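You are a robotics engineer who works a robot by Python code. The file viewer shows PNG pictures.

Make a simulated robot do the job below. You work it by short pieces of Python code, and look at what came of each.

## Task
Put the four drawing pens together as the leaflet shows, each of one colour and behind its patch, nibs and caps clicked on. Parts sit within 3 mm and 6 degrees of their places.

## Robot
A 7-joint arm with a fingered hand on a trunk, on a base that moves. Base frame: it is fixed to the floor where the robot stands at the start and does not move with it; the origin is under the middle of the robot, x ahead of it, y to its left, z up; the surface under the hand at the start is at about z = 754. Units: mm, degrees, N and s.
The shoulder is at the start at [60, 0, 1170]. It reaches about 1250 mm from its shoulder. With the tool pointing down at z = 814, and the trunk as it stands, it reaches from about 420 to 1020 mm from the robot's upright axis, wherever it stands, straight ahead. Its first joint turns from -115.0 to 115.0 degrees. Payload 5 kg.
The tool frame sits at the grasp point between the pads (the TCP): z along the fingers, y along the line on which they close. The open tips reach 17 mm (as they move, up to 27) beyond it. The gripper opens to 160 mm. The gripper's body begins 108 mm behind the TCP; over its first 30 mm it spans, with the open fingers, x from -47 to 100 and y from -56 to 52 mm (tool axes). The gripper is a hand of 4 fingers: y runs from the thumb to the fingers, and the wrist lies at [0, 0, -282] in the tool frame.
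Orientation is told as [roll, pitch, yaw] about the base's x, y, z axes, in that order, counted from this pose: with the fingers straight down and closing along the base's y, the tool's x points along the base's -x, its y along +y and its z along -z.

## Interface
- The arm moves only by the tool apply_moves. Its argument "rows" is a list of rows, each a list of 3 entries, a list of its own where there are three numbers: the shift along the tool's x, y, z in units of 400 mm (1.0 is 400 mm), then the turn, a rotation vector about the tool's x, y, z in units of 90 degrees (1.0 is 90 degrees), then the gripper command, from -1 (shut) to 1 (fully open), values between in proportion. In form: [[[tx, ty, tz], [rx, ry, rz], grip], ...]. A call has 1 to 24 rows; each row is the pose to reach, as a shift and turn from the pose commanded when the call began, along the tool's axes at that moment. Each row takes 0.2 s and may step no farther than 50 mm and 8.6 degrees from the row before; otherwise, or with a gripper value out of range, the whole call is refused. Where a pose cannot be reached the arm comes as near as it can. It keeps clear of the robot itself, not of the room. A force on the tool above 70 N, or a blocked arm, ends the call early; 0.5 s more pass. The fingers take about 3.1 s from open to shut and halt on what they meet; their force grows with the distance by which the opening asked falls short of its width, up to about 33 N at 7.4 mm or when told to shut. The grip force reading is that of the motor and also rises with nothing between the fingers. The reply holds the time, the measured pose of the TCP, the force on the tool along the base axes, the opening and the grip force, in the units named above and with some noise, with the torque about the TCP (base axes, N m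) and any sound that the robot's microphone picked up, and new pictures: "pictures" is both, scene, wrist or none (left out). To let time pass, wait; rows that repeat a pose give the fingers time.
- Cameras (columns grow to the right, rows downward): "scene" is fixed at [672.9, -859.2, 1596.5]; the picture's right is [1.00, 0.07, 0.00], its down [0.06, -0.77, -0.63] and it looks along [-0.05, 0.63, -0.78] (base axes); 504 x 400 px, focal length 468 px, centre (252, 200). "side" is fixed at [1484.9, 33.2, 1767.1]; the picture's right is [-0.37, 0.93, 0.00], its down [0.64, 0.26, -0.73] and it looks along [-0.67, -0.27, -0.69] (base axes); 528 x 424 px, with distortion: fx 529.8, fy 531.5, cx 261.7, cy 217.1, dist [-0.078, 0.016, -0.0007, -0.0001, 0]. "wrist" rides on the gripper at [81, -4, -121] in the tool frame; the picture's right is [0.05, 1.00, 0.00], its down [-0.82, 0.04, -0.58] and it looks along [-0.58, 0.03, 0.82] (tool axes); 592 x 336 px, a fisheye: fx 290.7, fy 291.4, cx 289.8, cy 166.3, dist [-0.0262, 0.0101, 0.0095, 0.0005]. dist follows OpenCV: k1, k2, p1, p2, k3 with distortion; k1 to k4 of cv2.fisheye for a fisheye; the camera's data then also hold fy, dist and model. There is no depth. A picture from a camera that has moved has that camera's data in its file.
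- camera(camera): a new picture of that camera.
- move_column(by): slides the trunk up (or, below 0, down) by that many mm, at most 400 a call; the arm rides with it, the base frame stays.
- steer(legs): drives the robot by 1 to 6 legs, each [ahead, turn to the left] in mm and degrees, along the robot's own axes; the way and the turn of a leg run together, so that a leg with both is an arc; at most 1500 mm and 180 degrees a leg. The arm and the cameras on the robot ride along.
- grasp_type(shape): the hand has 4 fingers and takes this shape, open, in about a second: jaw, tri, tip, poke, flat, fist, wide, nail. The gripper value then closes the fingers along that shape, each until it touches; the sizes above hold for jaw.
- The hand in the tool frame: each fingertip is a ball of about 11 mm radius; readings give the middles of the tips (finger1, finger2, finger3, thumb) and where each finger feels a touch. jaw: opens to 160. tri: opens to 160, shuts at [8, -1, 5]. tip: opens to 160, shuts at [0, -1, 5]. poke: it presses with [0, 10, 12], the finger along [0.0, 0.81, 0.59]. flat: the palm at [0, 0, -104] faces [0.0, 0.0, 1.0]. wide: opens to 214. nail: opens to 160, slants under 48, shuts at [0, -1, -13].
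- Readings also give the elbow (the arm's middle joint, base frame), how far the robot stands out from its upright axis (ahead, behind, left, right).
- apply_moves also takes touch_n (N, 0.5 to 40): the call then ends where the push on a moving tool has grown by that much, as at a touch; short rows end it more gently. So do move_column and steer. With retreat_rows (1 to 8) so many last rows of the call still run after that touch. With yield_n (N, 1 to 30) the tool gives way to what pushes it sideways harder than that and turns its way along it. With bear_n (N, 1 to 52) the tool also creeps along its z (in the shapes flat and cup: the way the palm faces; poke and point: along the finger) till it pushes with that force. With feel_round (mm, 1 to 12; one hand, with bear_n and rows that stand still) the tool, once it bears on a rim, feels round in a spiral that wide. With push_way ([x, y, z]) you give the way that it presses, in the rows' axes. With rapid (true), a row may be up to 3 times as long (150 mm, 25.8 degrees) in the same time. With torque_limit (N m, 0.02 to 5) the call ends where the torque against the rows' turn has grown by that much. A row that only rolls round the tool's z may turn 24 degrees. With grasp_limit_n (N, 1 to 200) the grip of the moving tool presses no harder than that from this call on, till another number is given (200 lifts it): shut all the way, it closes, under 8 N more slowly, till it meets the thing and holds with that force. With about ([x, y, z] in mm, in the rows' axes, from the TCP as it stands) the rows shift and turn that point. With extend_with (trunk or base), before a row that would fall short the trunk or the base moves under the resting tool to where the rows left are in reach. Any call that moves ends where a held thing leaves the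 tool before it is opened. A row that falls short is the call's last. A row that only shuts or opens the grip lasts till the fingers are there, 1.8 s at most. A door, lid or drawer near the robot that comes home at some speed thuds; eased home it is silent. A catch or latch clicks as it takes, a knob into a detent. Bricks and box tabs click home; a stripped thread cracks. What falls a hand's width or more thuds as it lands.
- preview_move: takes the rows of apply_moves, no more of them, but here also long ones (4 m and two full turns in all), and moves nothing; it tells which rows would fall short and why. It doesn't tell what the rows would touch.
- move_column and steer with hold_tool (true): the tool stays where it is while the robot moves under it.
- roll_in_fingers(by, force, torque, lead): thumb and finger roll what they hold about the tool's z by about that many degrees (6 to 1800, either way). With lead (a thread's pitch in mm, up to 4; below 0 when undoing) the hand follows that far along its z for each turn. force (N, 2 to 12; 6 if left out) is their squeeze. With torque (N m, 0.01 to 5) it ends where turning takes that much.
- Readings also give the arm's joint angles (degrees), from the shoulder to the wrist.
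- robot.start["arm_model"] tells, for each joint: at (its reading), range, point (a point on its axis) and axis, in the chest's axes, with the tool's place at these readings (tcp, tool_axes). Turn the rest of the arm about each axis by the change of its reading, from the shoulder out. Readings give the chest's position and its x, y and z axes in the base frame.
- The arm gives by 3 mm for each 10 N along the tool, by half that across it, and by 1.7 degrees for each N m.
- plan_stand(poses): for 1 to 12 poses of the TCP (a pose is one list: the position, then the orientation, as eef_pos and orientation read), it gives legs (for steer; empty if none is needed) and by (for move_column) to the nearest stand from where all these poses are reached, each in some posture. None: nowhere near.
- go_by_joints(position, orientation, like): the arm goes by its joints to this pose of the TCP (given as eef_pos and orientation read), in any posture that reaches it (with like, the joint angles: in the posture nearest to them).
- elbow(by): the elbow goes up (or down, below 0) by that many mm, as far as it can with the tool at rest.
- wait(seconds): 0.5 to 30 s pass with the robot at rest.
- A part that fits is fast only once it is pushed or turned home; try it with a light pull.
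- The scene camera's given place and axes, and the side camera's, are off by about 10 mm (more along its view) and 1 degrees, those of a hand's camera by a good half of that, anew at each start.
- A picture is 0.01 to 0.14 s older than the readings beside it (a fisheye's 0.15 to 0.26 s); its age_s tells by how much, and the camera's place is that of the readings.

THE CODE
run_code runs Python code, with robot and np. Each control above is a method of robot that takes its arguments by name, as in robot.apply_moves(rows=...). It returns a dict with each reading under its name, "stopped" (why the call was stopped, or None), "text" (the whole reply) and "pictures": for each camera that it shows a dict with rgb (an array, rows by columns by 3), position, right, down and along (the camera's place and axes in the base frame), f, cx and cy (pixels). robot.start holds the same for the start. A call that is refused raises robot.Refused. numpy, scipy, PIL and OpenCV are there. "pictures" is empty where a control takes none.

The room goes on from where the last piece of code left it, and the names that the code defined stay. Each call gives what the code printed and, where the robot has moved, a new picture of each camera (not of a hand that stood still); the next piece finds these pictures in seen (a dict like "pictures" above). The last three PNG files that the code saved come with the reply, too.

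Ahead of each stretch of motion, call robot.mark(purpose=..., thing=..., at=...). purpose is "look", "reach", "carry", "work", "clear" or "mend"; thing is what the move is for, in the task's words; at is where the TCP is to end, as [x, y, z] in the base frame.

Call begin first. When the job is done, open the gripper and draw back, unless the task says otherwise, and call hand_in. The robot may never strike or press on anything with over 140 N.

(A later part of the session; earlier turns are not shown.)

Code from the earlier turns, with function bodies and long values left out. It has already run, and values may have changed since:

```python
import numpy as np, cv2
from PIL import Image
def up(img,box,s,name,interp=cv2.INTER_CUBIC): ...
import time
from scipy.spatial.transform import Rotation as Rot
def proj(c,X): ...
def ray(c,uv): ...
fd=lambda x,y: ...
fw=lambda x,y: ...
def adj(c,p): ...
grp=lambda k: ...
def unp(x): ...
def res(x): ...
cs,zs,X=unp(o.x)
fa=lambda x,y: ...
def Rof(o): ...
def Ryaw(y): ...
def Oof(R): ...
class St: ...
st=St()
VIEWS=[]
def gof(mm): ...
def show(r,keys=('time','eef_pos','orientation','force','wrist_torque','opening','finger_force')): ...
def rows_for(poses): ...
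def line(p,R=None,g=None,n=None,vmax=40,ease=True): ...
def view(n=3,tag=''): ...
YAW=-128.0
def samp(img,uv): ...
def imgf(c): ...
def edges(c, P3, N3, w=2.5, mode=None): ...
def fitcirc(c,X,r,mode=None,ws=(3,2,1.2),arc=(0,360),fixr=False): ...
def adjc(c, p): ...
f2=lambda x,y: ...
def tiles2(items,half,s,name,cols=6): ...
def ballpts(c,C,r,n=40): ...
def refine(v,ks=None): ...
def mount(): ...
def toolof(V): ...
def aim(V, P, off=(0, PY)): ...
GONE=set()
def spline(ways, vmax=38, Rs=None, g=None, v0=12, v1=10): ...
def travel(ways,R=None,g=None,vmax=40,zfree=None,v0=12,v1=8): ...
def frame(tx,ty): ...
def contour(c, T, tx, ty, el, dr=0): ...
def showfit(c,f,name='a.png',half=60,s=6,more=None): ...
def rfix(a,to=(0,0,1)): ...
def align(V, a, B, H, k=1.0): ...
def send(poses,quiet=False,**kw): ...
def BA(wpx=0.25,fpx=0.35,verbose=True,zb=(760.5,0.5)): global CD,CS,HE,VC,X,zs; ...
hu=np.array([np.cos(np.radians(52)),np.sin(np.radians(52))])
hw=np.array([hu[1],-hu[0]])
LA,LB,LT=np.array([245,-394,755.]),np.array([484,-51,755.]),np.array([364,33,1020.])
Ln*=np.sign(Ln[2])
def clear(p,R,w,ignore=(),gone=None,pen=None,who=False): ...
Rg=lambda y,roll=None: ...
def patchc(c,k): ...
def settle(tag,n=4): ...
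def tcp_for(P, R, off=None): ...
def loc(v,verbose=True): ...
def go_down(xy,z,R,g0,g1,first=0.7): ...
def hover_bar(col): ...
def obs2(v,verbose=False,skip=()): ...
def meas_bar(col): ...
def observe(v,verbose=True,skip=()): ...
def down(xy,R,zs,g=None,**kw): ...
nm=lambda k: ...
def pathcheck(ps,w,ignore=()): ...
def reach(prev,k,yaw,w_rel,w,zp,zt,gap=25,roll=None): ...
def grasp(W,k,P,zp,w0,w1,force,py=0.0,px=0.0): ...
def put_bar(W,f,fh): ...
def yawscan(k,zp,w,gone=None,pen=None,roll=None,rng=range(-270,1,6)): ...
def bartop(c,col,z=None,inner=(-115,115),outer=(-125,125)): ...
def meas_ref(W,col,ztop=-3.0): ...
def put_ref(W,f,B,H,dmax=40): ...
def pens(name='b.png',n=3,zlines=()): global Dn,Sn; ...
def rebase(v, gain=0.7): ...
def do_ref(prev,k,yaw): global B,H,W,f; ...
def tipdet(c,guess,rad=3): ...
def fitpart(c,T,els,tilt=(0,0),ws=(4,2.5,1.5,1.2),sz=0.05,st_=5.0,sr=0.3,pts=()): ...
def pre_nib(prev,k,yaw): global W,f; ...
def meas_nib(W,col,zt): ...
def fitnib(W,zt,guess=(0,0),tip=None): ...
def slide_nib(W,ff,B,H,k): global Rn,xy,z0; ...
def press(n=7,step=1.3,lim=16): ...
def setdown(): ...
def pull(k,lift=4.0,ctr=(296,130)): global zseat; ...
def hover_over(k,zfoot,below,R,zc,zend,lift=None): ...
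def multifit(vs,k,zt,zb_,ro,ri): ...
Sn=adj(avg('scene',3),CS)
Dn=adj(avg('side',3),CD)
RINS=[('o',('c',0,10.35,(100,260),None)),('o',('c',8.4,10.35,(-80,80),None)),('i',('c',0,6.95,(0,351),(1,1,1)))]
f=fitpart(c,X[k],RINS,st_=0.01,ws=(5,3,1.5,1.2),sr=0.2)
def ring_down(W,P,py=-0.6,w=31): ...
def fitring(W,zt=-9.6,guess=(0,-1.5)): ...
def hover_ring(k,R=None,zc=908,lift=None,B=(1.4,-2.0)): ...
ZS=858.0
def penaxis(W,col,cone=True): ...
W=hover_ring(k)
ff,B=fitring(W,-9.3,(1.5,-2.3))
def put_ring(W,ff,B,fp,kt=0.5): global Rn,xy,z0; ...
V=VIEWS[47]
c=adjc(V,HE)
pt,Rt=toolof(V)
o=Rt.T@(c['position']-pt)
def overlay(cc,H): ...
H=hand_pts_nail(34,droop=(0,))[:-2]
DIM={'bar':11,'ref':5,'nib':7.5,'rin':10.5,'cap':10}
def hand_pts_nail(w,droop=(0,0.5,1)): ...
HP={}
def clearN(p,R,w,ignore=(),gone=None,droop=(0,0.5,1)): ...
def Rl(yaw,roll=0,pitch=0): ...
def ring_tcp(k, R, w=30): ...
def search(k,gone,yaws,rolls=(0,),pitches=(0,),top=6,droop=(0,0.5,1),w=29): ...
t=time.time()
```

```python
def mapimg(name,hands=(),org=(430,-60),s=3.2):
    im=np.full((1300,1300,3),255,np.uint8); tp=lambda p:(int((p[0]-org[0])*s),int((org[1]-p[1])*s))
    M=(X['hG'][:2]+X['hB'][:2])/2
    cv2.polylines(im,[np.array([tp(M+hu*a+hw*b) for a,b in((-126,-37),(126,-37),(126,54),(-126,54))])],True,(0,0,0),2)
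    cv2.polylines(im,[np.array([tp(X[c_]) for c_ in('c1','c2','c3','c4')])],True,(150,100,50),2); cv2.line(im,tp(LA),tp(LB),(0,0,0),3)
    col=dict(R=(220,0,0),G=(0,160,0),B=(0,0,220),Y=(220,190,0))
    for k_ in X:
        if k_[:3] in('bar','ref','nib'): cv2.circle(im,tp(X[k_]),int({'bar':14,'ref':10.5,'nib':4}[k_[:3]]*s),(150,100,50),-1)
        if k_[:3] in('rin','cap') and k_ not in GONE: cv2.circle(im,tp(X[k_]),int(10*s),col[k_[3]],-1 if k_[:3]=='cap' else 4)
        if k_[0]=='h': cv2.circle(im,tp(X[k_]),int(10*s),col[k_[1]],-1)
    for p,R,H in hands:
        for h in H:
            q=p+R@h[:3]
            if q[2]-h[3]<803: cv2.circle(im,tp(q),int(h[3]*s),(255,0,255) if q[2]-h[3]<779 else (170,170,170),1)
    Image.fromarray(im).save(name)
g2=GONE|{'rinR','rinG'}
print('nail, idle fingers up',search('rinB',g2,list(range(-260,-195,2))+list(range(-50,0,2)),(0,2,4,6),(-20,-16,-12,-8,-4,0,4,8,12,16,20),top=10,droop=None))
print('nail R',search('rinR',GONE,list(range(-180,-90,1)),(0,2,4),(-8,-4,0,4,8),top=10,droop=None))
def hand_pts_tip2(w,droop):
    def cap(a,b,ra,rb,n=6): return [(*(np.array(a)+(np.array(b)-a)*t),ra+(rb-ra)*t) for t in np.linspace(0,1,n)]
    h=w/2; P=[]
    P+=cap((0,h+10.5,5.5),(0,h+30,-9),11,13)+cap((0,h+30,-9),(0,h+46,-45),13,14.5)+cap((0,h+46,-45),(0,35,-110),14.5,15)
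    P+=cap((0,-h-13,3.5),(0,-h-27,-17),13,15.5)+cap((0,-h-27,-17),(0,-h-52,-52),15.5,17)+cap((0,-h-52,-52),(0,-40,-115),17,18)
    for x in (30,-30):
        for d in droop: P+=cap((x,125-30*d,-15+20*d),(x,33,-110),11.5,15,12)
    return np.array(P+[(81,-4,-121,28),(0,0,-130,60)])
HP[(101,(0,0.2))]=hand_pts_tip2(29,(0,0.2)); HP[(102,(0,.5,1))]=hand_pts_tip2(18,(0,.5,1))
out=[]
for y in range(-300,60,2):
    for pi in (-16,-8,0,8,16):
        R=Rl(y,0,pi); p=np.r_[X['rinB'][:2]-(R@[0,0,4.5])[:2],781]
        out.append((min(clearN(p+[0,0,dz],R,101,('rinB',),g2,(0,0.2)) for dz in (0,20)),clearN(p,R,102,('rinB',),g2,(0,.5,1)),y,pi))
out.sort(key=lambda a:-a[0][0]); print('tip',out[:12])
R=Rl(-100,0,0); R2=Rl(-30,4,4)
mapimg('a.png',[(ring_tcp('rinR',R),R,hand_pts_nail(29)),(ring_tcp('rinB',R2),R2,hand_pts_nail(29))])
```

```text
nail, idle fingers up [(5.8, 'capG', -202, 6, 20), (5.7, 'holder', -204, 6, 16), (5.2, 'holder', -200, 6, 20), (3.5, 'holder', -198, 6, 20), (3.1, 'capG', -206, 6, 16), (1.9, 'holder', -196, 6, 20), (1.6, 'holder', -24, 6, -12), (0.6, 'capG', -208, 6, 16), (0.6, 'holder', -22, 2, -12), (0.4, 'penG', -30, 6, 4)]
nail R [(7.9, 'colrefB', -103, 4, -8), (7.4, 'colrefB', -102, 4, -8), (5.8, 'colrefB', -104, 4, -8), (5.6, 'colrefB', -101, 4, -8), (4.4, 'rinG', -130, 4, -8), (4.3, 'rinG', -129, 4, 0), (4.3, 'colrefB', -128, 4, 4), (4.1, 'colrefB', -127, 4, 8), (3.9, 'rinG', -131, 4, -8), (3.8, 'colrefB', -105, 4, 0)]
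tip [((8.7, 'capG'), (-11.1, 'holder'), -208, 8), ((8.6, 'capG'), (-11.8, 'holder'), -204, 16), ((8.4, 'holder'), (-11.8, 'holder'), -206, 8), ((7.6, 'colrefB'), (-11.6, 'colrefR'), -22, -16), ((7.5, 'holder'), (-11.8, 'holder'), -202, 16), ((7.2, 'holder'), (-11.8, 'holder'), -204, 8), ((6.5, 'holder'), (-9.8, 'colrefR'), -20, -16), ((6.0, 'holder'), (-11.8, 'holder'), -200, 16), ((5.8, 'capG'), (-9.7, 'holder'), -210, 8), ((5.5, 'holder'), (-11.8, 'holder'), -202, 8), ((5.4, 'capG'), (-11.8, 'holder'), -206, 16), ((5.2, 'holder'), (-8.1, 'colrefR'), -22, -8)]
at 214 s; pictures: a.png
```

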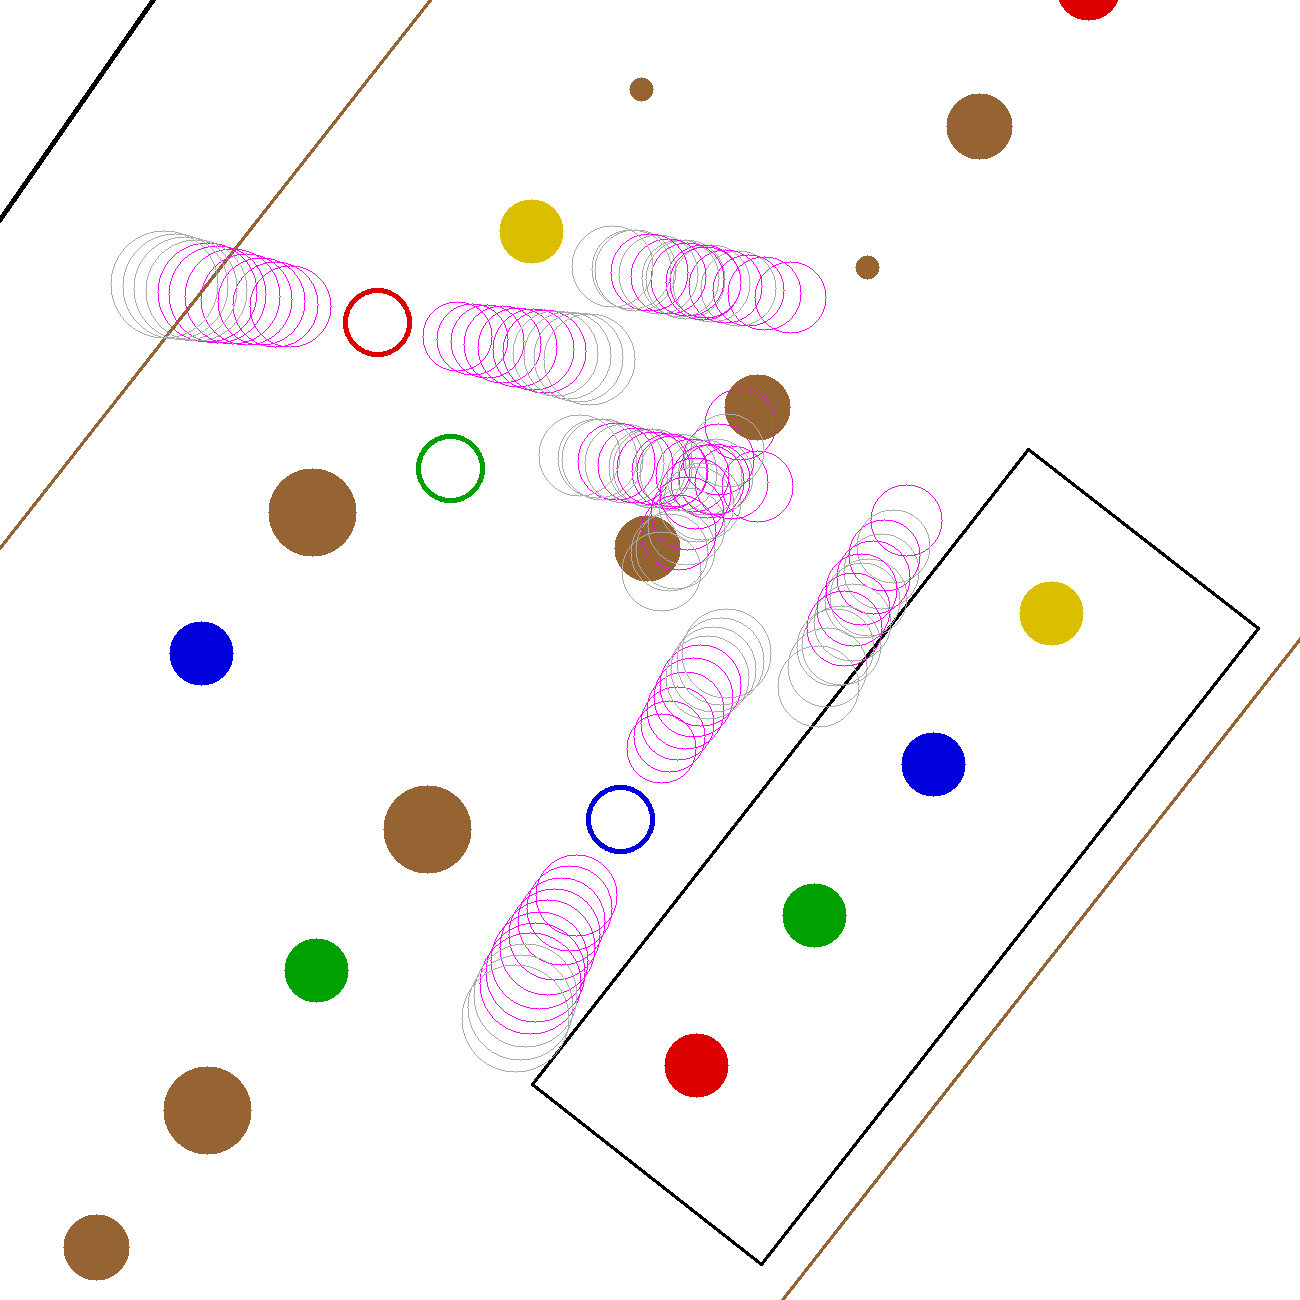

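```python
def clearAll(p,R,H,ignore,gone):
    C=p+H[:,:3]@R.T; rr=H[:,3]; D={}
    def cyl(xy,r,z):
        d=np.hypot(np.maximum(np.linalg.norm(C[:,:2]-xy,axis=1)-r,0),np.maximum(C[:,2]-z,0))-rr; i=d.argmin(); return d[i],i
    for k_ in X:
        if k_[:3] in DIM and k_ not in ignore:
            if k_ not in gone: D[k_]=cyl(X[k_][:2],DIM[k_[:3]],X[k_][2])
            if k_[:3] in('bar','ref'): D['col'+k_]=cyl(X[k_][:2],14.3 if k_[:3]=='bar' else 10.6,778.5)
    for k_ in 'RGBY': D['pen'+k_]=min(cyl(X['h'+k_][:2],11,843),cyl(X['h'+k_][:2],7.5,866),cyl(X['h'+k_][:2],2.5,875))
    q=C[:,:2]-(X['hG'][:2]+X['hB'][:2])/2; a=np.maximum(np.abs(q@hu)-126,0); b=np.maximum(np.abs(q@hw-8.3)-45.4,0)
    d=np.sqrt(a*a+b*b+np.maximum(C[:,2]-798.5,0)**2)-rr; D['holder']=(d.min(),d.argmin())
    return D
H0=hand_pts_nail(28,(0,0.15)); H1=hand_pts_nail(18,(0,.25,.5,.75,1))
def rate(k,y,ro,pi,gone):
    R=Rl(y,ro,pi); p=ring_tcp(k,R,28); idle=min((p+R@np.array([x,125,-15]))[2]-11 for x in(30,-30))-762.3
    A=[clearAll(p+[0,0,dz],R,H0,(k,),gone) for dz in (0,20)]; Bq=[clearAll(p+[0,0,dz],R,H1,(k,),gone) for dz in (0,20)]
    a=min((v[0],n,tuple(H0[v[1],:3].round(0).tolist())) for D in A for n,v in D.items()); b=min((v[0],n) for D in Bq for n,v in D.items() if n[:3] in('cap','rin','pen'))
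    return a,b,idle
for rmax in (2,4,6,8):
    out=[]
    for y in list(range(-246,-190,2))+list(range(-40,-8,2)):
        for pi in range(-28,29,4):
            if (y<-100)!=(pi>=0) and abs(pi)>8: continue
            a,b,idle=rate('rinB',y,rmax,pi,g2)
            if idle>0.5: out.append((round(min(a[0],b[0]),1),y,rmax,pi,round(a[0],1),a[1],a[2],round(b[0],1),b[1],round(idle,1)))
    out.sort(key=lambda a:-a[0]); print(rmax); [print('  ',o) for o in out[:4]]
for y,ro,pi in ((-100,0,0),(-101,2,-3),(-102,2,-4),(-102,3,-5),(-102,4,-8)): print(y,ro,pi,rate('rinR',y,ro,pi,GONE))
```

```text
2
   (np.float64(0.7), -22, 2, -12, np.float64(0.7), 'holder', (0.0, -51.0, -19.0), np.float64(27.5), 'penG', np.float64(2.0))
   (np.float64(-0.2), -22, 2, -8, np.float64(-0.2), 'holder', (0.0, -58.0, -34.0), np.float64(20.3), 'penG', np.float64(4.1))
   (np.float64(-0.9), -20, 2, -12, np.float64(-0.9), 'holder', (0.0, -51.0, -19.0), np.float64(26.6), 'penR', np.float64(2.0))
   (np.float64(-1.5), -200, 2, 12, np.float64(-1.5), 'holder', (30.0, 105.0, -30.0), np.float64(-0.9), 'penG', np.float64(2.0))
4
   (np.float64(4.6), -202, 4, 20, np.float64(4.6), 'holder', (30.0, 105.0, -30.0), np.float64(4.8), 'capG', np.float64(2.7))
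   (np.float64(4.5), -204, 4, 16, np.float64(4.5), 'holder', (30.0, 105.0, -30.0), np.float64(5.5), 'capG', np.float64(4.9))
   (np.float64(3.3), -200, 4, 20, np.float64(3.3), 'holder', (30.0, 105.0, -30.0), np.float64(7.1), 'capG', np.float64(2.7))
   (np.float64(3.2), -202, 4, 16, np.float64(3.2), 'holder', (30.0, 105.0, -30.0), np.float64(6.9), 'penG', np.float64(4.9))
6
   (np.float64(5.8), -202, 6, 16, np.float64(5.8), 'holder', (30.0, 105.0, -30.0), np.float64(8.2), 'capG', np.float64(10.1))
   (np.float64(5.7), -202, 6, 20, np.float64(5.9), 'capG', (-30.0, 89.0, -48.0), np.float64(5.7), 'capG', np.float64(7.7))
   (np.float64(5.5), -204, 6, 16, np.float64(6.0), 'capG', (-30.0, 89.0, -48.0), np.float64(5.5), 'capG', np.float64(10.1))
   (np.float64(5.3), -200, 6, 20, np.float64(5.3), 'holder', (0.0, 48.0, -20.0), np.float64(7.8), 'capG', np.float64(7.7))
8
   (np.float64(6.8), -202, 8, 16, np.float64(6.8), 'holder', (0.0, 48.0, -20.0), np.float64(8.5), 'capG', np.float64(15.2))
   (np.float64(6.0), -204, 8, 16, np.float64(7.2), 'capG', (-30.0, 89.0, -48.0), np.float64(6.0), 'capG', np.float64(15.2))
   (np.float64(5.5), -202, 8, 20, np.float64(6.1), 'capG', (-30.0, 89.0, -48.0), np.float64(5.5), 'capG', np.float64(12.7))
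   (np.float64(5.3), -200, 8, 20, np.float64(5.3), 'colrefR', (0.0, -58.0, -34.0), np.float64(8.2), 'capG', np.float64(12.7))
-100 0 0 ((np.float64(2.206342885870429), 'colrefB', (-30.0, 121.0, -12.0)), (np.float64(5.82627017015473), 'capY'), np.float64(3.0))
-101 2 -3 ((np.float64(4.224405322846424), 'colrefB', (-30.0, 121.0, -12.0)), (np.float64(5.767454242547062), 'capY'), np.float64(6.7602477370793395))
-102 2 -4 ((np.float64(6.305023504166183), 'colrefB', (-30.0, 121.0, -12.0)), (np.float64(6.090174698089269), 'capY'), np.float64(6.230878091104046))
-102 3 -5 ((np.float64(6.726933854246386), 'colrefB', (-30.0, 121.0, -12.0)), (np.float64(5.897808106255992), 'capY'), np.float64(8.357087891154265))
-102 4 -8 ((np.float64(7.705250499095268), 'colrefB', (-30.0, 121.0, -12.0)), (np.float64(4.992536761905283), 'capY'), np.float64(9.381536902827861))
at 214 s; pictures: none, as the robot has not moved
```

```python
def pathN(ps,w,ignore=(),droop=(0,0.2)):
    P=[(st.p,st.R)]+[(p,R) for p,R,g in ps]; best=(1e9,'')
    for (a,Ra),(b,Rb) in zip(P[:-1],P[1:]):
        for t in (0.25,0.5,0.75,1.0):
            Rm=Ra@Rot.from_rotvec(t*Rot.from_matrix(Ra.T@Rb).as_rotvec()).as_matrix(); q=a+(b-a)*t
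            if np.linalg.norm(q[:2]-st.p[:2])<1.5 and q[2]<st.p[2]+50: continue
            d=clearN(q,Rm,w,ignore,None,droop)
            if d[0]<best[0]: best=d+(q.round(0).tolist(),)
    return best
def travel2(ways,R,g,zfree,v0=14,v1=8):
    return travel(ways,R,g,zfree=zfree,v0=v0,v1=v1)
def reach_ring(prev,k,R,zt=905,w=29,tail=45):
    global W,f
    pg=ring_tcp(k,R,w); ph=pg+[0.8,-0.6,36]
    ps=travel2([[*st.p[:2],zt],[*ph[:2],zt],ph],R,gof(w),(42,tail)); ps=[(p,R_,gof(30+(w-30)*(i+1)/len(ps))) for i,(p,R_,g) in enumerate(ps)]
    d=pathN(ps,30,(k,)); print('rows',len(ps),'clearance',d); assert d[0]>3
    robot.mark(purpose='clear',thing=nm(prev),at=[float(st.p[0]),float(st.p[1]),zt])
    send([(st.p,st.R,gof(30))],quiet=True)
    robot.mark(purpose='reach',thing=nm(k),at=[float(a) for a in pg])
    send(ps); V=settle('pre '+k); obs2(len(VIEWS)-1); W=rebase(len(VIEWS)-1); c=adjc(W,HE)
    f=fitpart(c,X[k],RINS,st_=0.01,ws=(5,3,1.5,1.2),sr=0.2); print((f['T']-X[k]).round(2),f['dr'],f['rms']); showfit(c,f,'b.png',half=32,s=7)
GONE.add('rinY'); k='rinR'; RK=Rl(-102,2,-4)
reach_ring('rinY',k,RK)
pens('a.png',zlines=(834.3,842.8,858,874))
```

```text
rows 13 clearance (16.5, 'penY', [756.0, -254.0, 880.0])
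time: 218.7 | eef_pos: [548.4, -163.4, 797.7] | orientation: [1.8, -3.9, -101.9] | force: [-0.2, 1.1, -0.3] | wrist_torque: [-0.01, 0.0, 0.01] | opening: 29.4 | finger_force: 0.0 | fingertips: [[30.1, 125.9, -15.6], [-0.4, 24.7, -11.2], [-30.0, 123.7, -15.3], [0.0, -27.2, -14.6]]
   meas-cmd [-1.5 -0.9 -0.6]
view 53 pre rinR cam in tool [  80.9   -4.  -120.2]
marks ['capB']
loc 1 marks corr [ 0.43  0.2   0.25 -0.01  0.   -0.  ] tool-cmd [-1.   -0.79  0.42]
[ 0.14 -0.14  0.  ] {'i': 0.14, 'o': -0.01} [0.09, 0.1, 0.08]
at 219 s; pictures: scene, wrist, side, b.png, a.png
```

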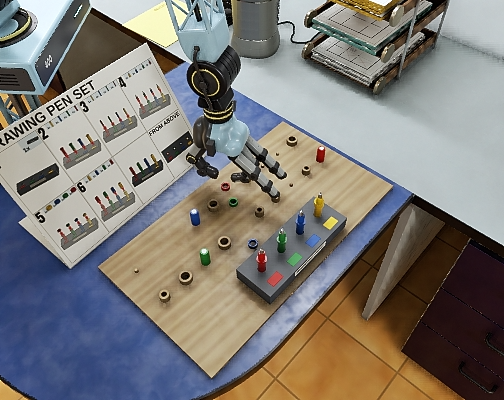

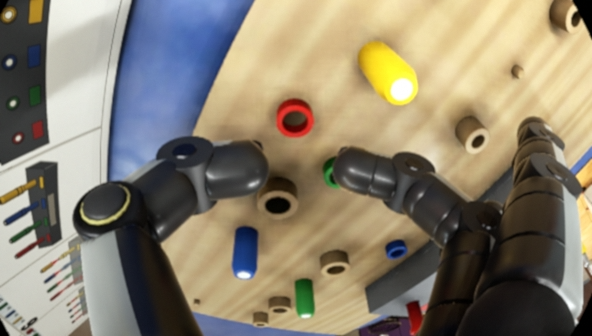

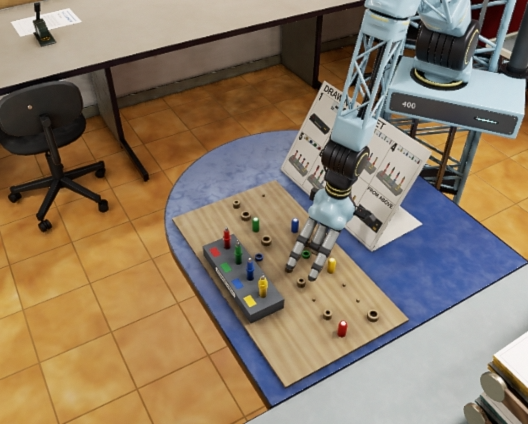

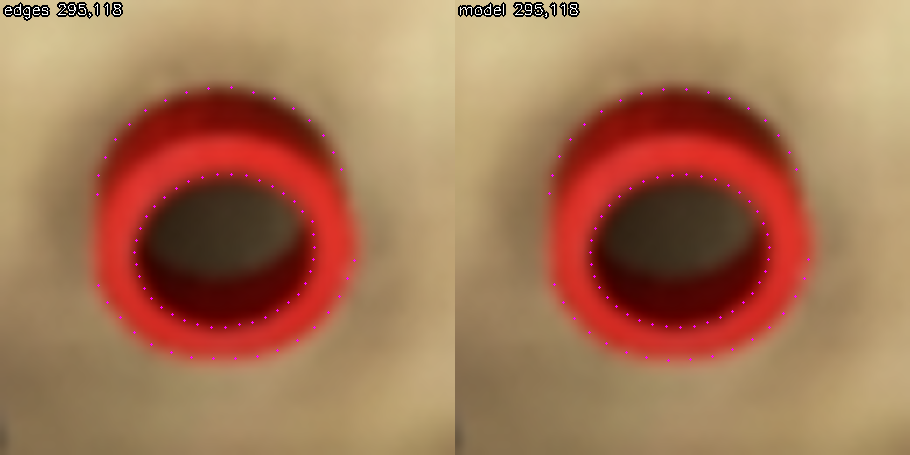

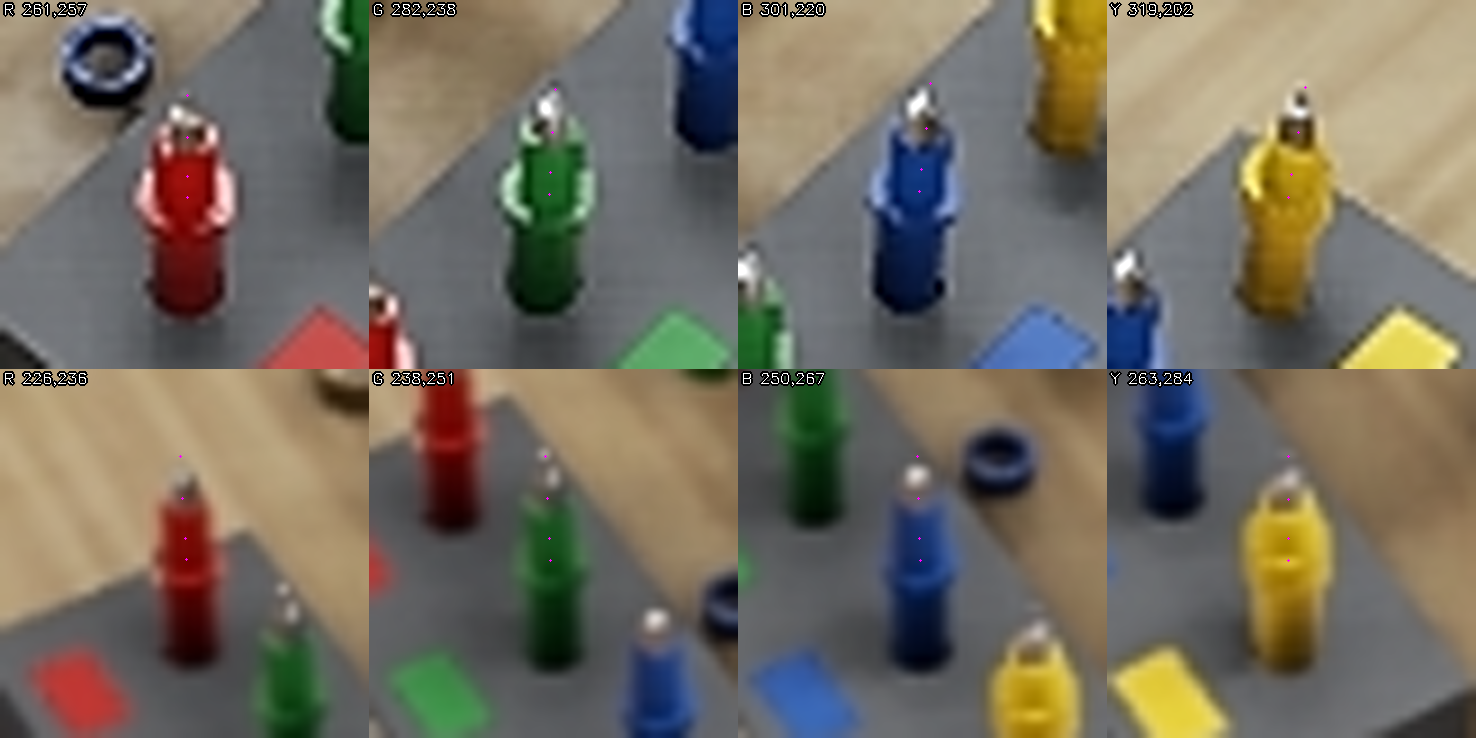

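```python
def pick_ring(W,k,P,w=29):
    global ff,B
    pt,Rt=toolof(W); R=st.R
    nom=ring_tcp(k,R,w); xy=W['cmd'][0][:2]+(P[:2]-(pt+Rt@np.array([0.9,-1.8,-12.0]))[:2]); zc=W['cmd'][0][2]+(nom[2]-pt[2])
    print('correction',(xy-st.p[:2]).round(1),'board expected at',round(zc,1),'clearance',clearN(np.r_[xy,zc],R,w,(k,),None,(0,0.2)))
    r=down(xy,R,[zc+30,zc+25,zc+20,zc+15,zc+10,zc+5.5,zc+2.5,zc+0.8,zc-0.6,zc-2,zc-3.4],touch_n=2.5)
    assert r['stopped'] and abs(st.p[2]-zc)<3.5, 'did not meet the board where expected'
    assert 'touch: [-' in r['text'] or 'touch' not in r['text'].split('stopped')[0], 'idle finger touches'
    r=send([(st.p,st.R,-1)]*2,bear_n=3,grasp_limit_n=5,push_way=[float(a) for a in R.T@np.array([0,0,-1.0])]); st.p[2]=0.5*(st.p[2]+r['eef_pos'][2])-0.3*r['force'][2]
    assert r['opening']>12
    GONE.add(k); h=X['h'+k[3]]; robot.mark(purpose='carry',thing=nm(k),at=[float(h[0]),float(h[1]),834])
    r=down(st.p[:2],R,st.p[2]+np.array([6,14,22]))
    V=view(3,'lift '+k); pt,Rt=toolof(V); up(V['rgb'],(200,80,400,230),5,'b.png')
    ff,B=fitring(V); showfit(adjc(V,HE),ff,'a.png',half=36,s=8); return Rt.T@(B-pt)
Bt=pick_ring(W,k,f['T'])
```

```text
correction [0.9 0.3] board expected at 761.9 clearance (6.2, 'colrefB')
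time: 221.8 | eef_pos: [549.3, -162.3, 763.5] | orientation: [1.9, -3.9, -101.9] | force: [0.0, -0.6, 1.9] | wrist_torque: [0.02, 0.04, 0.0] | opening: 29.3 | finger_force: 0.1 | fingertips: [[30.1, 125.9, -15.6], [-0.4, 24.7, -11.2], [-30.0, 123.7, -15.3], [0.0, -27.2, -14.6]] | touch: [-, -, -, [1.5, -27.8, -1.5]] | stopped in row 10: the force on the tool changed by as much as was asked; the commanded pose now lies on the row's line, as far along as the tool got
   meas-cmd [-1.5 -0.1  0. ]
time: 224.2 | eef_pos: [552.5, -163.0, 762.6] | orientation: [3.1, -3.9, -102.0] | force: [2.0, -0.8, 5.8] | mean force: [2.65, -0.3, 5.26] | wrist_torque: [-0.12, -0.62, 0.04] | opening: 14.9 | finger_force: 5.1 | fingertips: [[29.7, 111.0, -3.4], [0.4, 15.5, -11.4], [-29.3, 105.0, -0.6], [-0.3, -22.8, -13.9]] | touch: [[30.7, 110.3, 4.4], [-0.7, 8.1, -9.6], [-29.7, 103.4, 7.1], [0.1, -11.9, -9.6]]
   meas-cmd [ 1.7 -0.8 -0.9]
time: 225.2 | eef_pos: [550.9, -162.5, 782.5] | orientation: [2.0, -3.9, -102.0] | force: [0.7, -0.3, 0.3] | wrist_torque: [-0.02, -0.01, 0.0] | opening: 14.9 | finger_force: 5.7 | fingertips: [[29.5, 99.4, 1.6], [0.4, 15.5, -11.4], [-30.0, 100.4, 2.5], [-0.3, -22.8, -13.9]] | touch: [-, [0.3, 7.7, -8.2], -, [-0.1, -12.1, -10.2]]
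   meas-cmd [ 0.1 -0.3 -0.8]
view 54 lift rinR cam in tool [  81.6   -6.3 -121.1]
top [ 1.9  -2.01 -9.42] foot [ 1.97 -2.17 -1.02] tilt [-0.26  3.49] {'i': 0.02, 'o': -0.34} [0.05, 0.1, 0.06, 0.15]
at 225 s; pictures: scene, wrist, side, b.png, a.png
```

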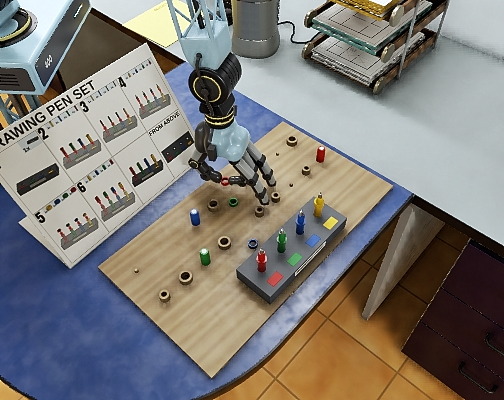

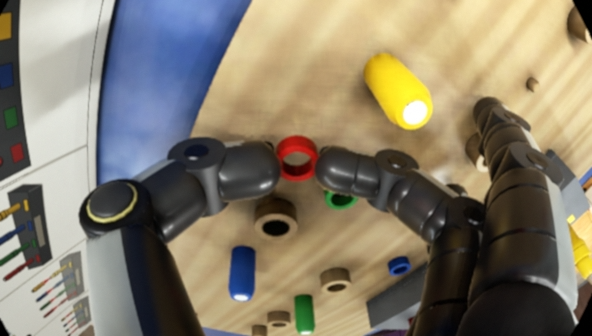

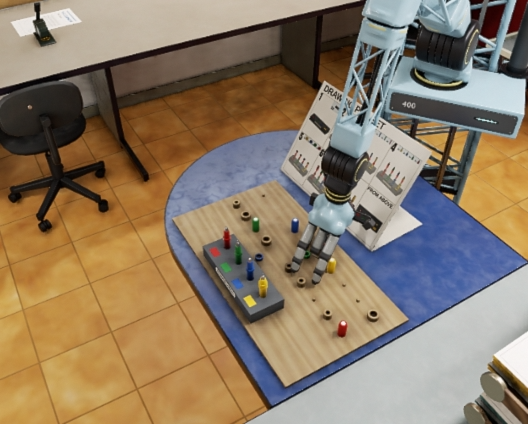

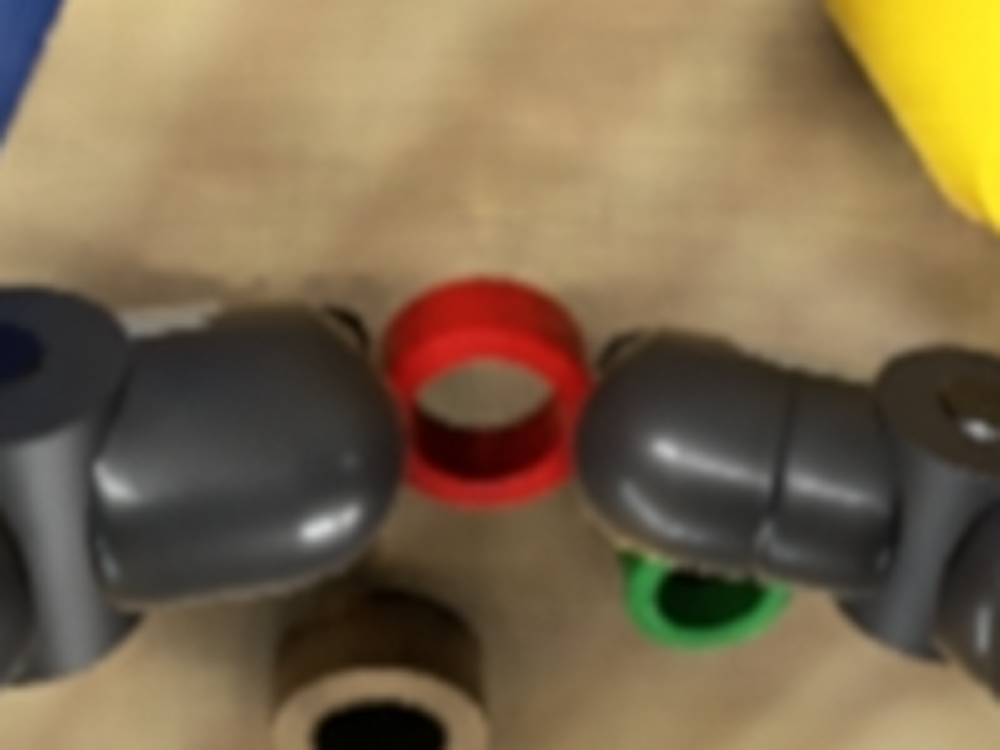

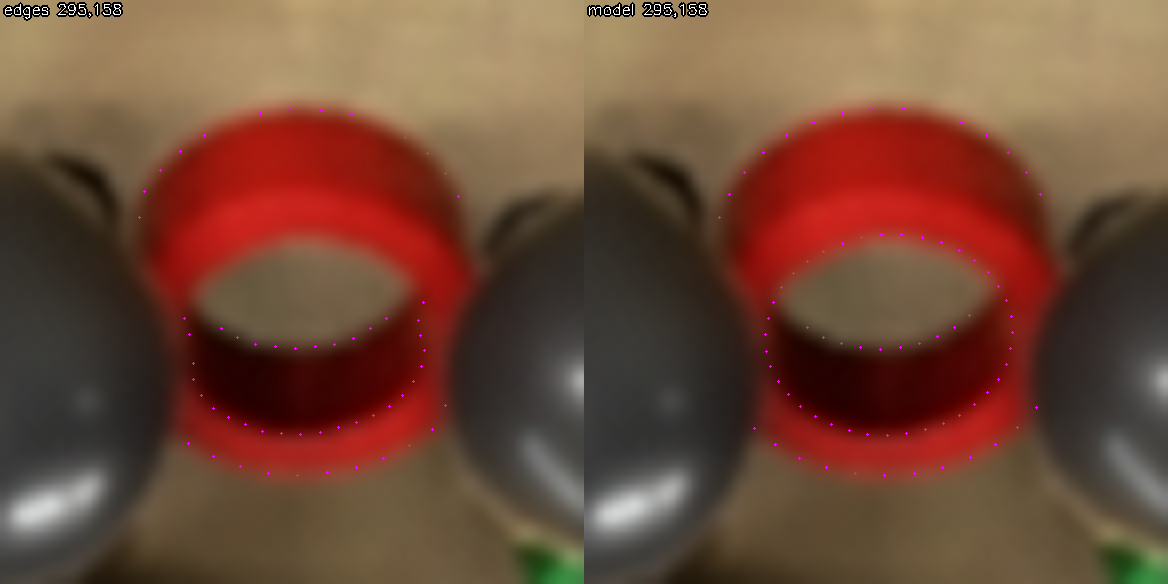

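```python
RINH=[('o',('c',0,10.35,(125,235),None)),('o',('c',8.4,10.35,(-70,70),None)),('i',('c',0,6.95,(100,260),(1,1,1))),('i',('c',0,6.95,(-65,65),None)),('i',('c',8.4,6.95,(135,225),None))]
def fitring(W,Ttool=(1.5,-2.0,-9.6),atool=None,sz=0.3,st_=2.0):
    c=adjc(W,HE); pt,Rt=toolof(W); T=pt+Rt@np.array(Ttool)
    a=np.array([0,0,1.0]) if atool is None else Rt@atool; tl=np.degrees(np.arctan(a[:2]/a[2]))
    q=fitpart(c,T,RINH[2:3]+RINH[1:2]+RINH[0:1],tilt=tl,st_=0.01,ws=(5,3,2),sr=0.05)
    f=fitpart(c,q['T'],RINH,tilt=tl,ws=(2.5,2,1.5,1.2),sr=0.3,st_=st_*0.25,sz=sz*0.3); B=f['T']-8.4*f['a']
    print('top',(Rt.T@(f['T']-pt)).round(2),'foot',(Rt.T@(B-pt)).round(2),'tilt',f['tilt'].round(2),f['dr'],f['rms']); return f,B
V=VIEWS[-1]; ff,B=fitring(V,(1.6,-2,-9.7)); pt,Rt=toolof(V); Tt=Rt.T@(ff['T']-pt); At=Rt.T@ff['a']
def hover_ring(k,R,Bt,zc=908,lift=60):
    h=X['h'+k[3]]; ph=np.array([h[0],h[1],884.0])-R@Bt+[1.0,-0.7,0]
    ps=travel([[*st.p[:2],zc],[*ph[:2],zc],ph],R,zfree=(lift,8),v0=16)
    d=pathN(ps,16,(k,),(0.8,1,1.15)); print('rows',len(ps),'clearance',d); assert d[0]>3
    send(ps); V=settle('hover '+k); v=len(VIEWS)-1; obs2(v); return rebase(v)
def meas_ring(W,col,Tt,At):
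    c=adjc(W,HE); ff,B=fitring(W,Tt,At); fp=penaxis(W,col)
    print('sleeve top-hole',(fp['T']-X['h'+col]).round(2),fp['tilt'].round(2),fp['dr'],fp['rms'],'axis at holder',(fp['T']-fp['a']*(ZS-798.3)-X['h'+col]).round(2),'target-foot',(fp['T']-B).round(2))
    tiles2([(c,(296,135),'',None),(c,(296,135),'model',np.vstack([ff['m'],fp['m']]))],55,6,'a.png'); return ff,B,fp
W=hover_ring(k,Rl(YAW,2,-4),Rt.T@(B-pt))
ff,B,fp=meas_ring(W,'R',Tt,At)
```

```text
top [ 1.99 -2.   -9.71] foot [ 2.18 -2.21 -1.32] tilt [-0.1   2.59] {'i': -0.01, 'o': -0.34} [0.08, 0.09, 0.13, 0.16, 0.29]
rows 13 clearance (13.8, 'penR', [649.0, -397.0, 883.0])
time: 228.3 | eef_pos: [649.7, -396.8, 882.5] | orientation: [2.0, -4.0, -128.2] | force: [0.2, -0.2, 0.1] | wrist_torque: [-0.01, -0.01, 0.04] | opening: 14.8 | finger_force: 4.8 | fingertips: [[29.5, 99.4, 1.6], [0.4, 15.5, -11.4], [-30.0, 100.4, 2.5], [0.6, -22.3, -15.1]] | touch: [-, [-0.6, 7.6, -8.9], -, [0.0, -11.5, -10.1]]
   meas-cmd [ 0.6  0.1 -0.4]
view 55 hover rinR cam in tool [  80.7   -5.7 -120.9]
marks ['capG', 'capB', 'pR']
loc 3 marks corr [ 0.09 -0.69  0.29 -0.01  0.01 -0.  ] tool-cmd [-0.69  0.41  0.6 ]
top [ 2.27 -1.96 -9.72] foot [ 2.48 -2.13 -1.33] tilt [0.72 2.56] {'i': 0.04, 'o': -0.32} [0.28, 0.15, 0.17, 0.19, 0.32]
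sleeve top-hole [ 0.09  0.86 59.68] [ 0.22 -0.29] {'b': -0.1, 'cone': -0.21, 'fl': -0.13, 'fn': -0.04, 'sl': -0.11} [0.32, 0.27, 0.31, 0.08, 0.23, 0.07, 0.14, 0.15] axis at holder [-0.14  1.16 -0.02] target-foot [ -0.48   0.96 -27.18]
at 229 s; pictures: scene, wrist, side, a.png
```

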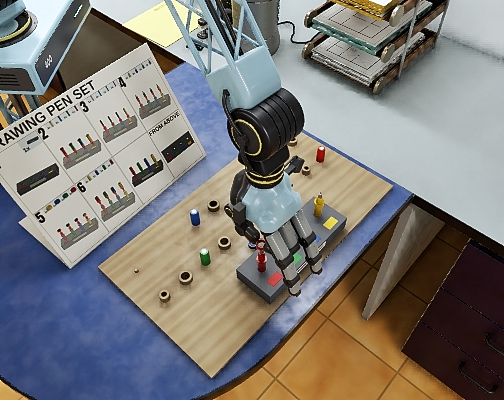

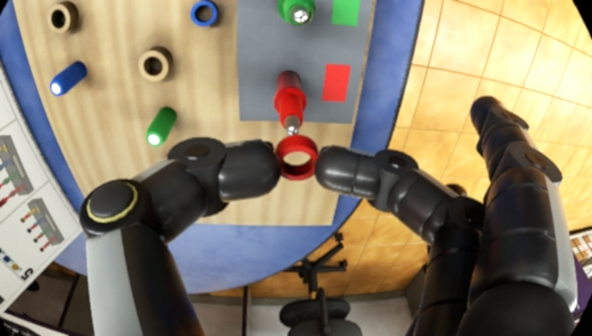

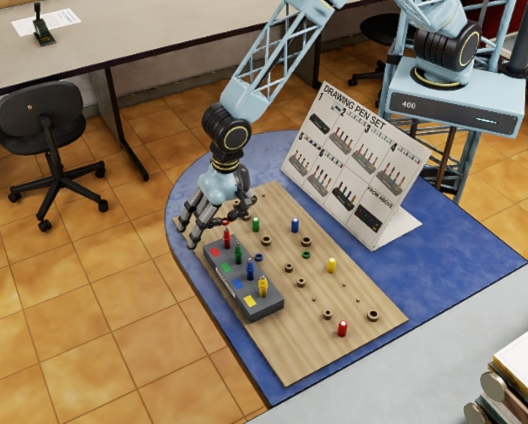

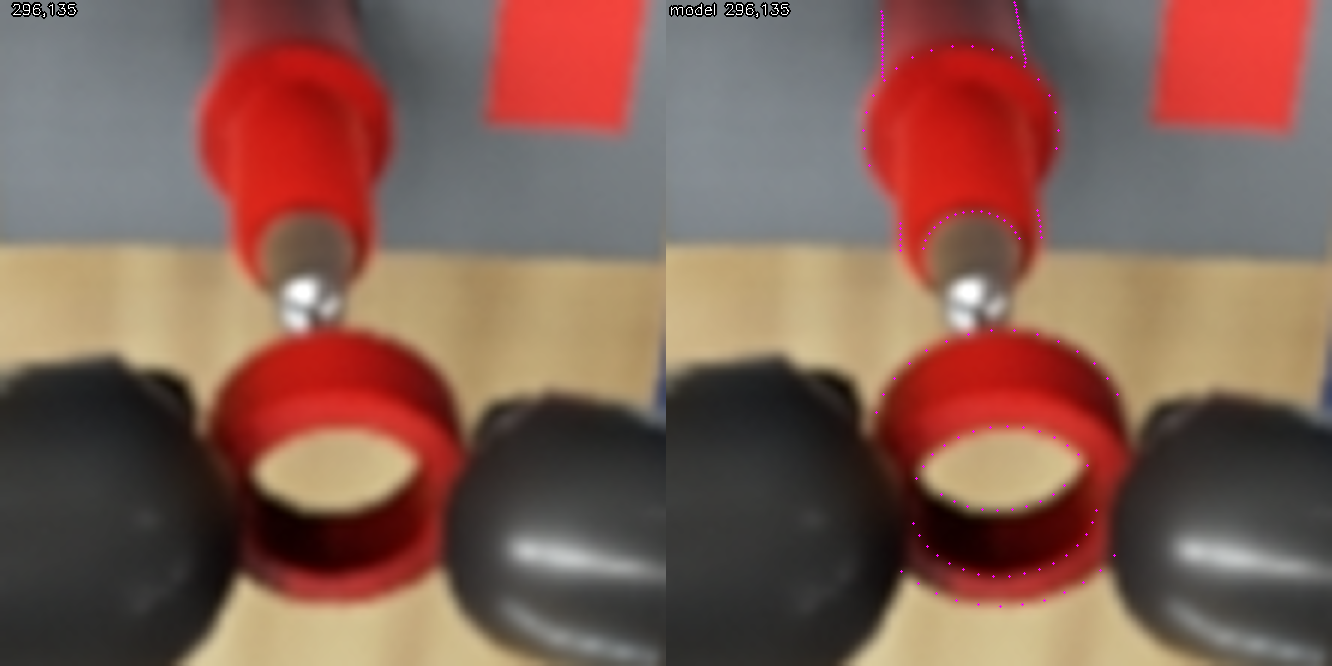

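```python
d=put_ring(W,ff,B,fp,kt=0.5)
V=view(2,'on '+k); up(V['rgb'],(200,70,400,230),6,'a.png')
for y,ro,pi in ((32,0,0),(31,1,0),(30,1,0),(32,1,4)): print(y,ro,pi,rate('rinG',y,ro,pi,GONE))
```

```text
[   1.5   -2.8 -128. ] [-0.5  0.9] 856.2506614748187
time: 232.3 | eef_pos: [648.1, -395.6, 834.5] | orientation: [1.6, -2.7, -128.0] | force: [0.5, -0.2, 1.3] | wrist_torque: [-0.02, 0.0, -0.05] | opening: 14.9 | finger_force: 4.8 | fingertips: [[29.5, 99.4, 1.6], [0.4, 15.5, -11.4], [-30.0, 100.4, 2.5], [0.6, -22.3, -15.1]] | touch: [-, [0.0, 8.9, -8.8], -, [0.5, -12.1, -9.5]] | stopped in row 14: the force on the tool changed by as much as was asked; the commanded pose now lies on the row's line, as far along as the tool got
   meas-cmd [-0.5  0.4  0. ]
depth 21.750661474818685
view 56 on rinR cam in tool [  80.7   -4.3 -120.6]
32 0 0 ((np.float64(13.038786934091398), 'colrefR', (0.0, -51.0, -19.0)), (np.float64(14.576953969717431), 'capY'), np.float64(3.0))
31 1 0 ((np.float64(13.876980168466687), 'colrefR', (0.0, -51.0, -19.0)), (np.float64(13.516624669613138), 'capY'), np.float64(5.670065880060747))
30 1 0 ((np.float64(14.748420527236242), 'colrefR', (0.0, -51.0, -19.0)), (np.float64(12.299802265013943), 'capY'), np.float64(5.670065880060747))
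32 1 4 ((np.float64(12.650794544721684), 'colrefR', (0.0, -51.0, -19.0)), (np.float64(12.09223133988551), 'capY'), np.float64(3.568431571710107))
at 232 s; pictures: scene, wrist, side, a.png
```

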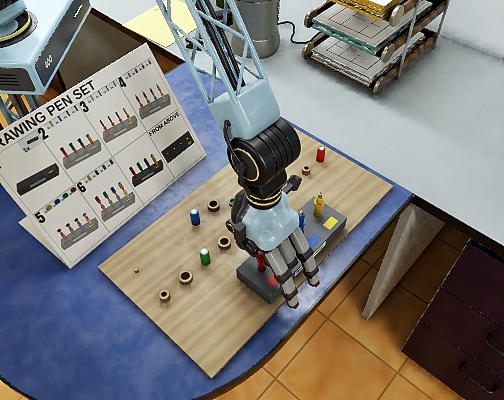

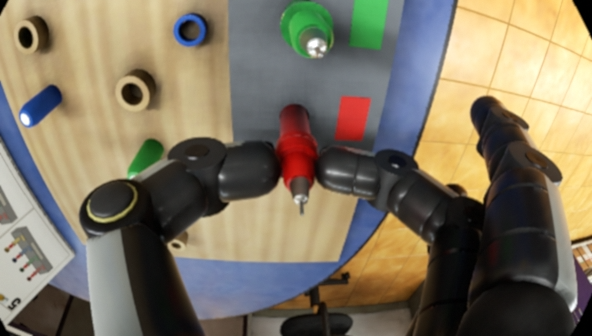

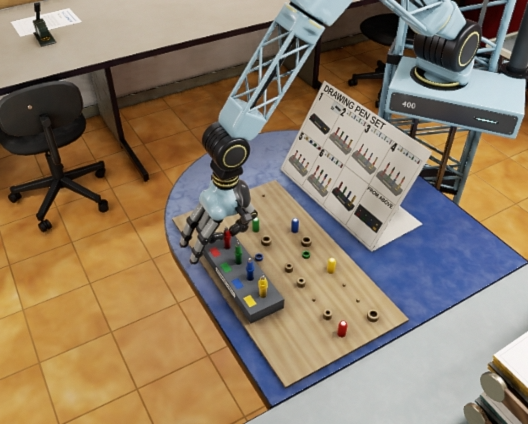

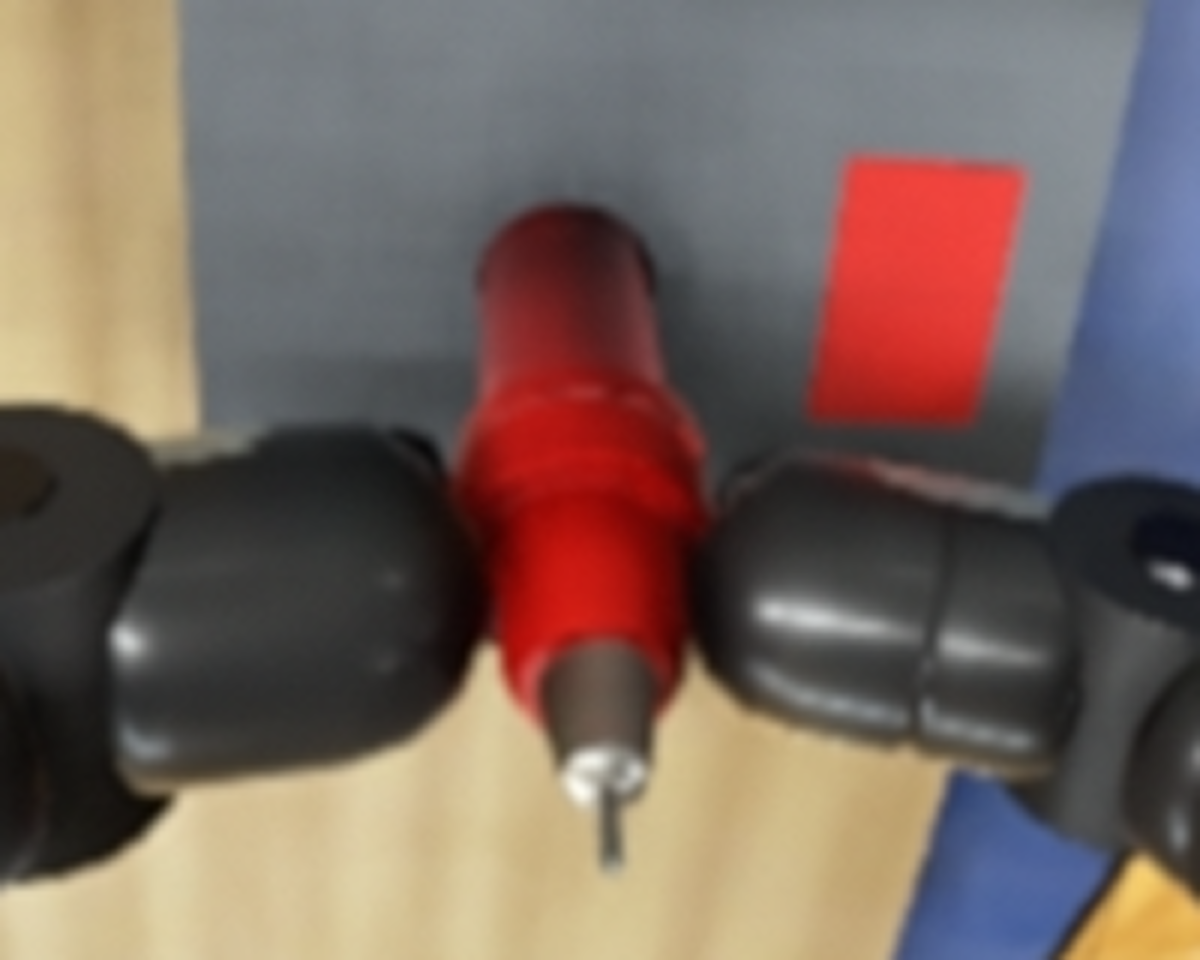

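```python
k='rinB'; RK=Rl(-203,4,17.5)
print(rate('rinB',-203,4,17.5,GONE))
print(robot.preview_move(rows=rows_for([(np.r_[st.p[:2],905],st.R,0),([630,-330,905],RK,0),(ring_tcp(k,RK)+[0,0,36],RK,0),(ring_tcp(k,RK)-[0,0,3],RK,0)]))['text'])
for dz in (0,10,20,36,50,70,90,110): print(dz,clearN(ring_tcp(k,RK,28)+[0,0,dz],RK,28,(k,),None,(0,0.2)),clearN(ring_tcp(k,RK,28)+[0,0,dz],RK,17,(k,),None,(0.5,1,1.1)))
reach_ring('rinR',k,RK,zt=905,w=28,tail=85); print(st.r['joint angles'],st.r['elbow'])
```

```text
((np.float64(4.3764550826329796), 'holder', (30.0, 105.0, -30.0)), (np.float64(6.000167662878804), 'capG'), np.float64(4.108993268493691))
every row is in reach
fingertips at the last pose, as now bent (base frame): [[612.0, -422.0, 774.0], [617.0, -332.0, 773.0], [560.0, -399.0, 756.0], [632.0, -296.0, 773.0]]
0 (3.1, 'holder') (-12.1, 'holder')
10 (6.7, 'holder') (-11.8, 'holder')
20 (8.1, 'holder') (-8.1, 'holder')
36 (16.1, 'holder') (2.1, 'holder')
50 (23.9, 'penR') (11.8, 'penR')
70 (31.7, 'penR') (14.9, 'penR')
90 (37.1, 'penR') (19.5, 'penR')
110 (44.6, 'penR') (27.4, 'penR')
Traceback (most recent call last):
  File "code80", line 5, in <module>
    reach_ring('rinR',k,RK,zt=905,w=28,tail=85); print(st.r['joint angles'],st.r['elbow'])
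    ~~~~~~~~~~^^^^^^^^^^^^^^^^^^^^^^^^^^^^^^^^^
  File "code76", line 15, in reach_ring
    ps=travel2([[*st.p[:2],zt],[*ph[:2],zt],ph],R,gof(w),(42,tail)); ps=[(p,R_,gof(30+(w-30)*(i+1)/len(ps))) for i,(p,R_,g) in enumerate(ps)]
  File "code76", line 11, in travel2
    return travel(ways,R,g,zfree=zfree,v0=v0,v1=v1)
  File "code13", line 24, in travel
    else: raise ValueError('too long for one call')
          ^^^^^^^^^^^^^^^^^^^^^^^^^^^^^^^^^^^^^^^^^
ValueError: too long for one call
at 232 s; pictures: scene, wrist, side
```

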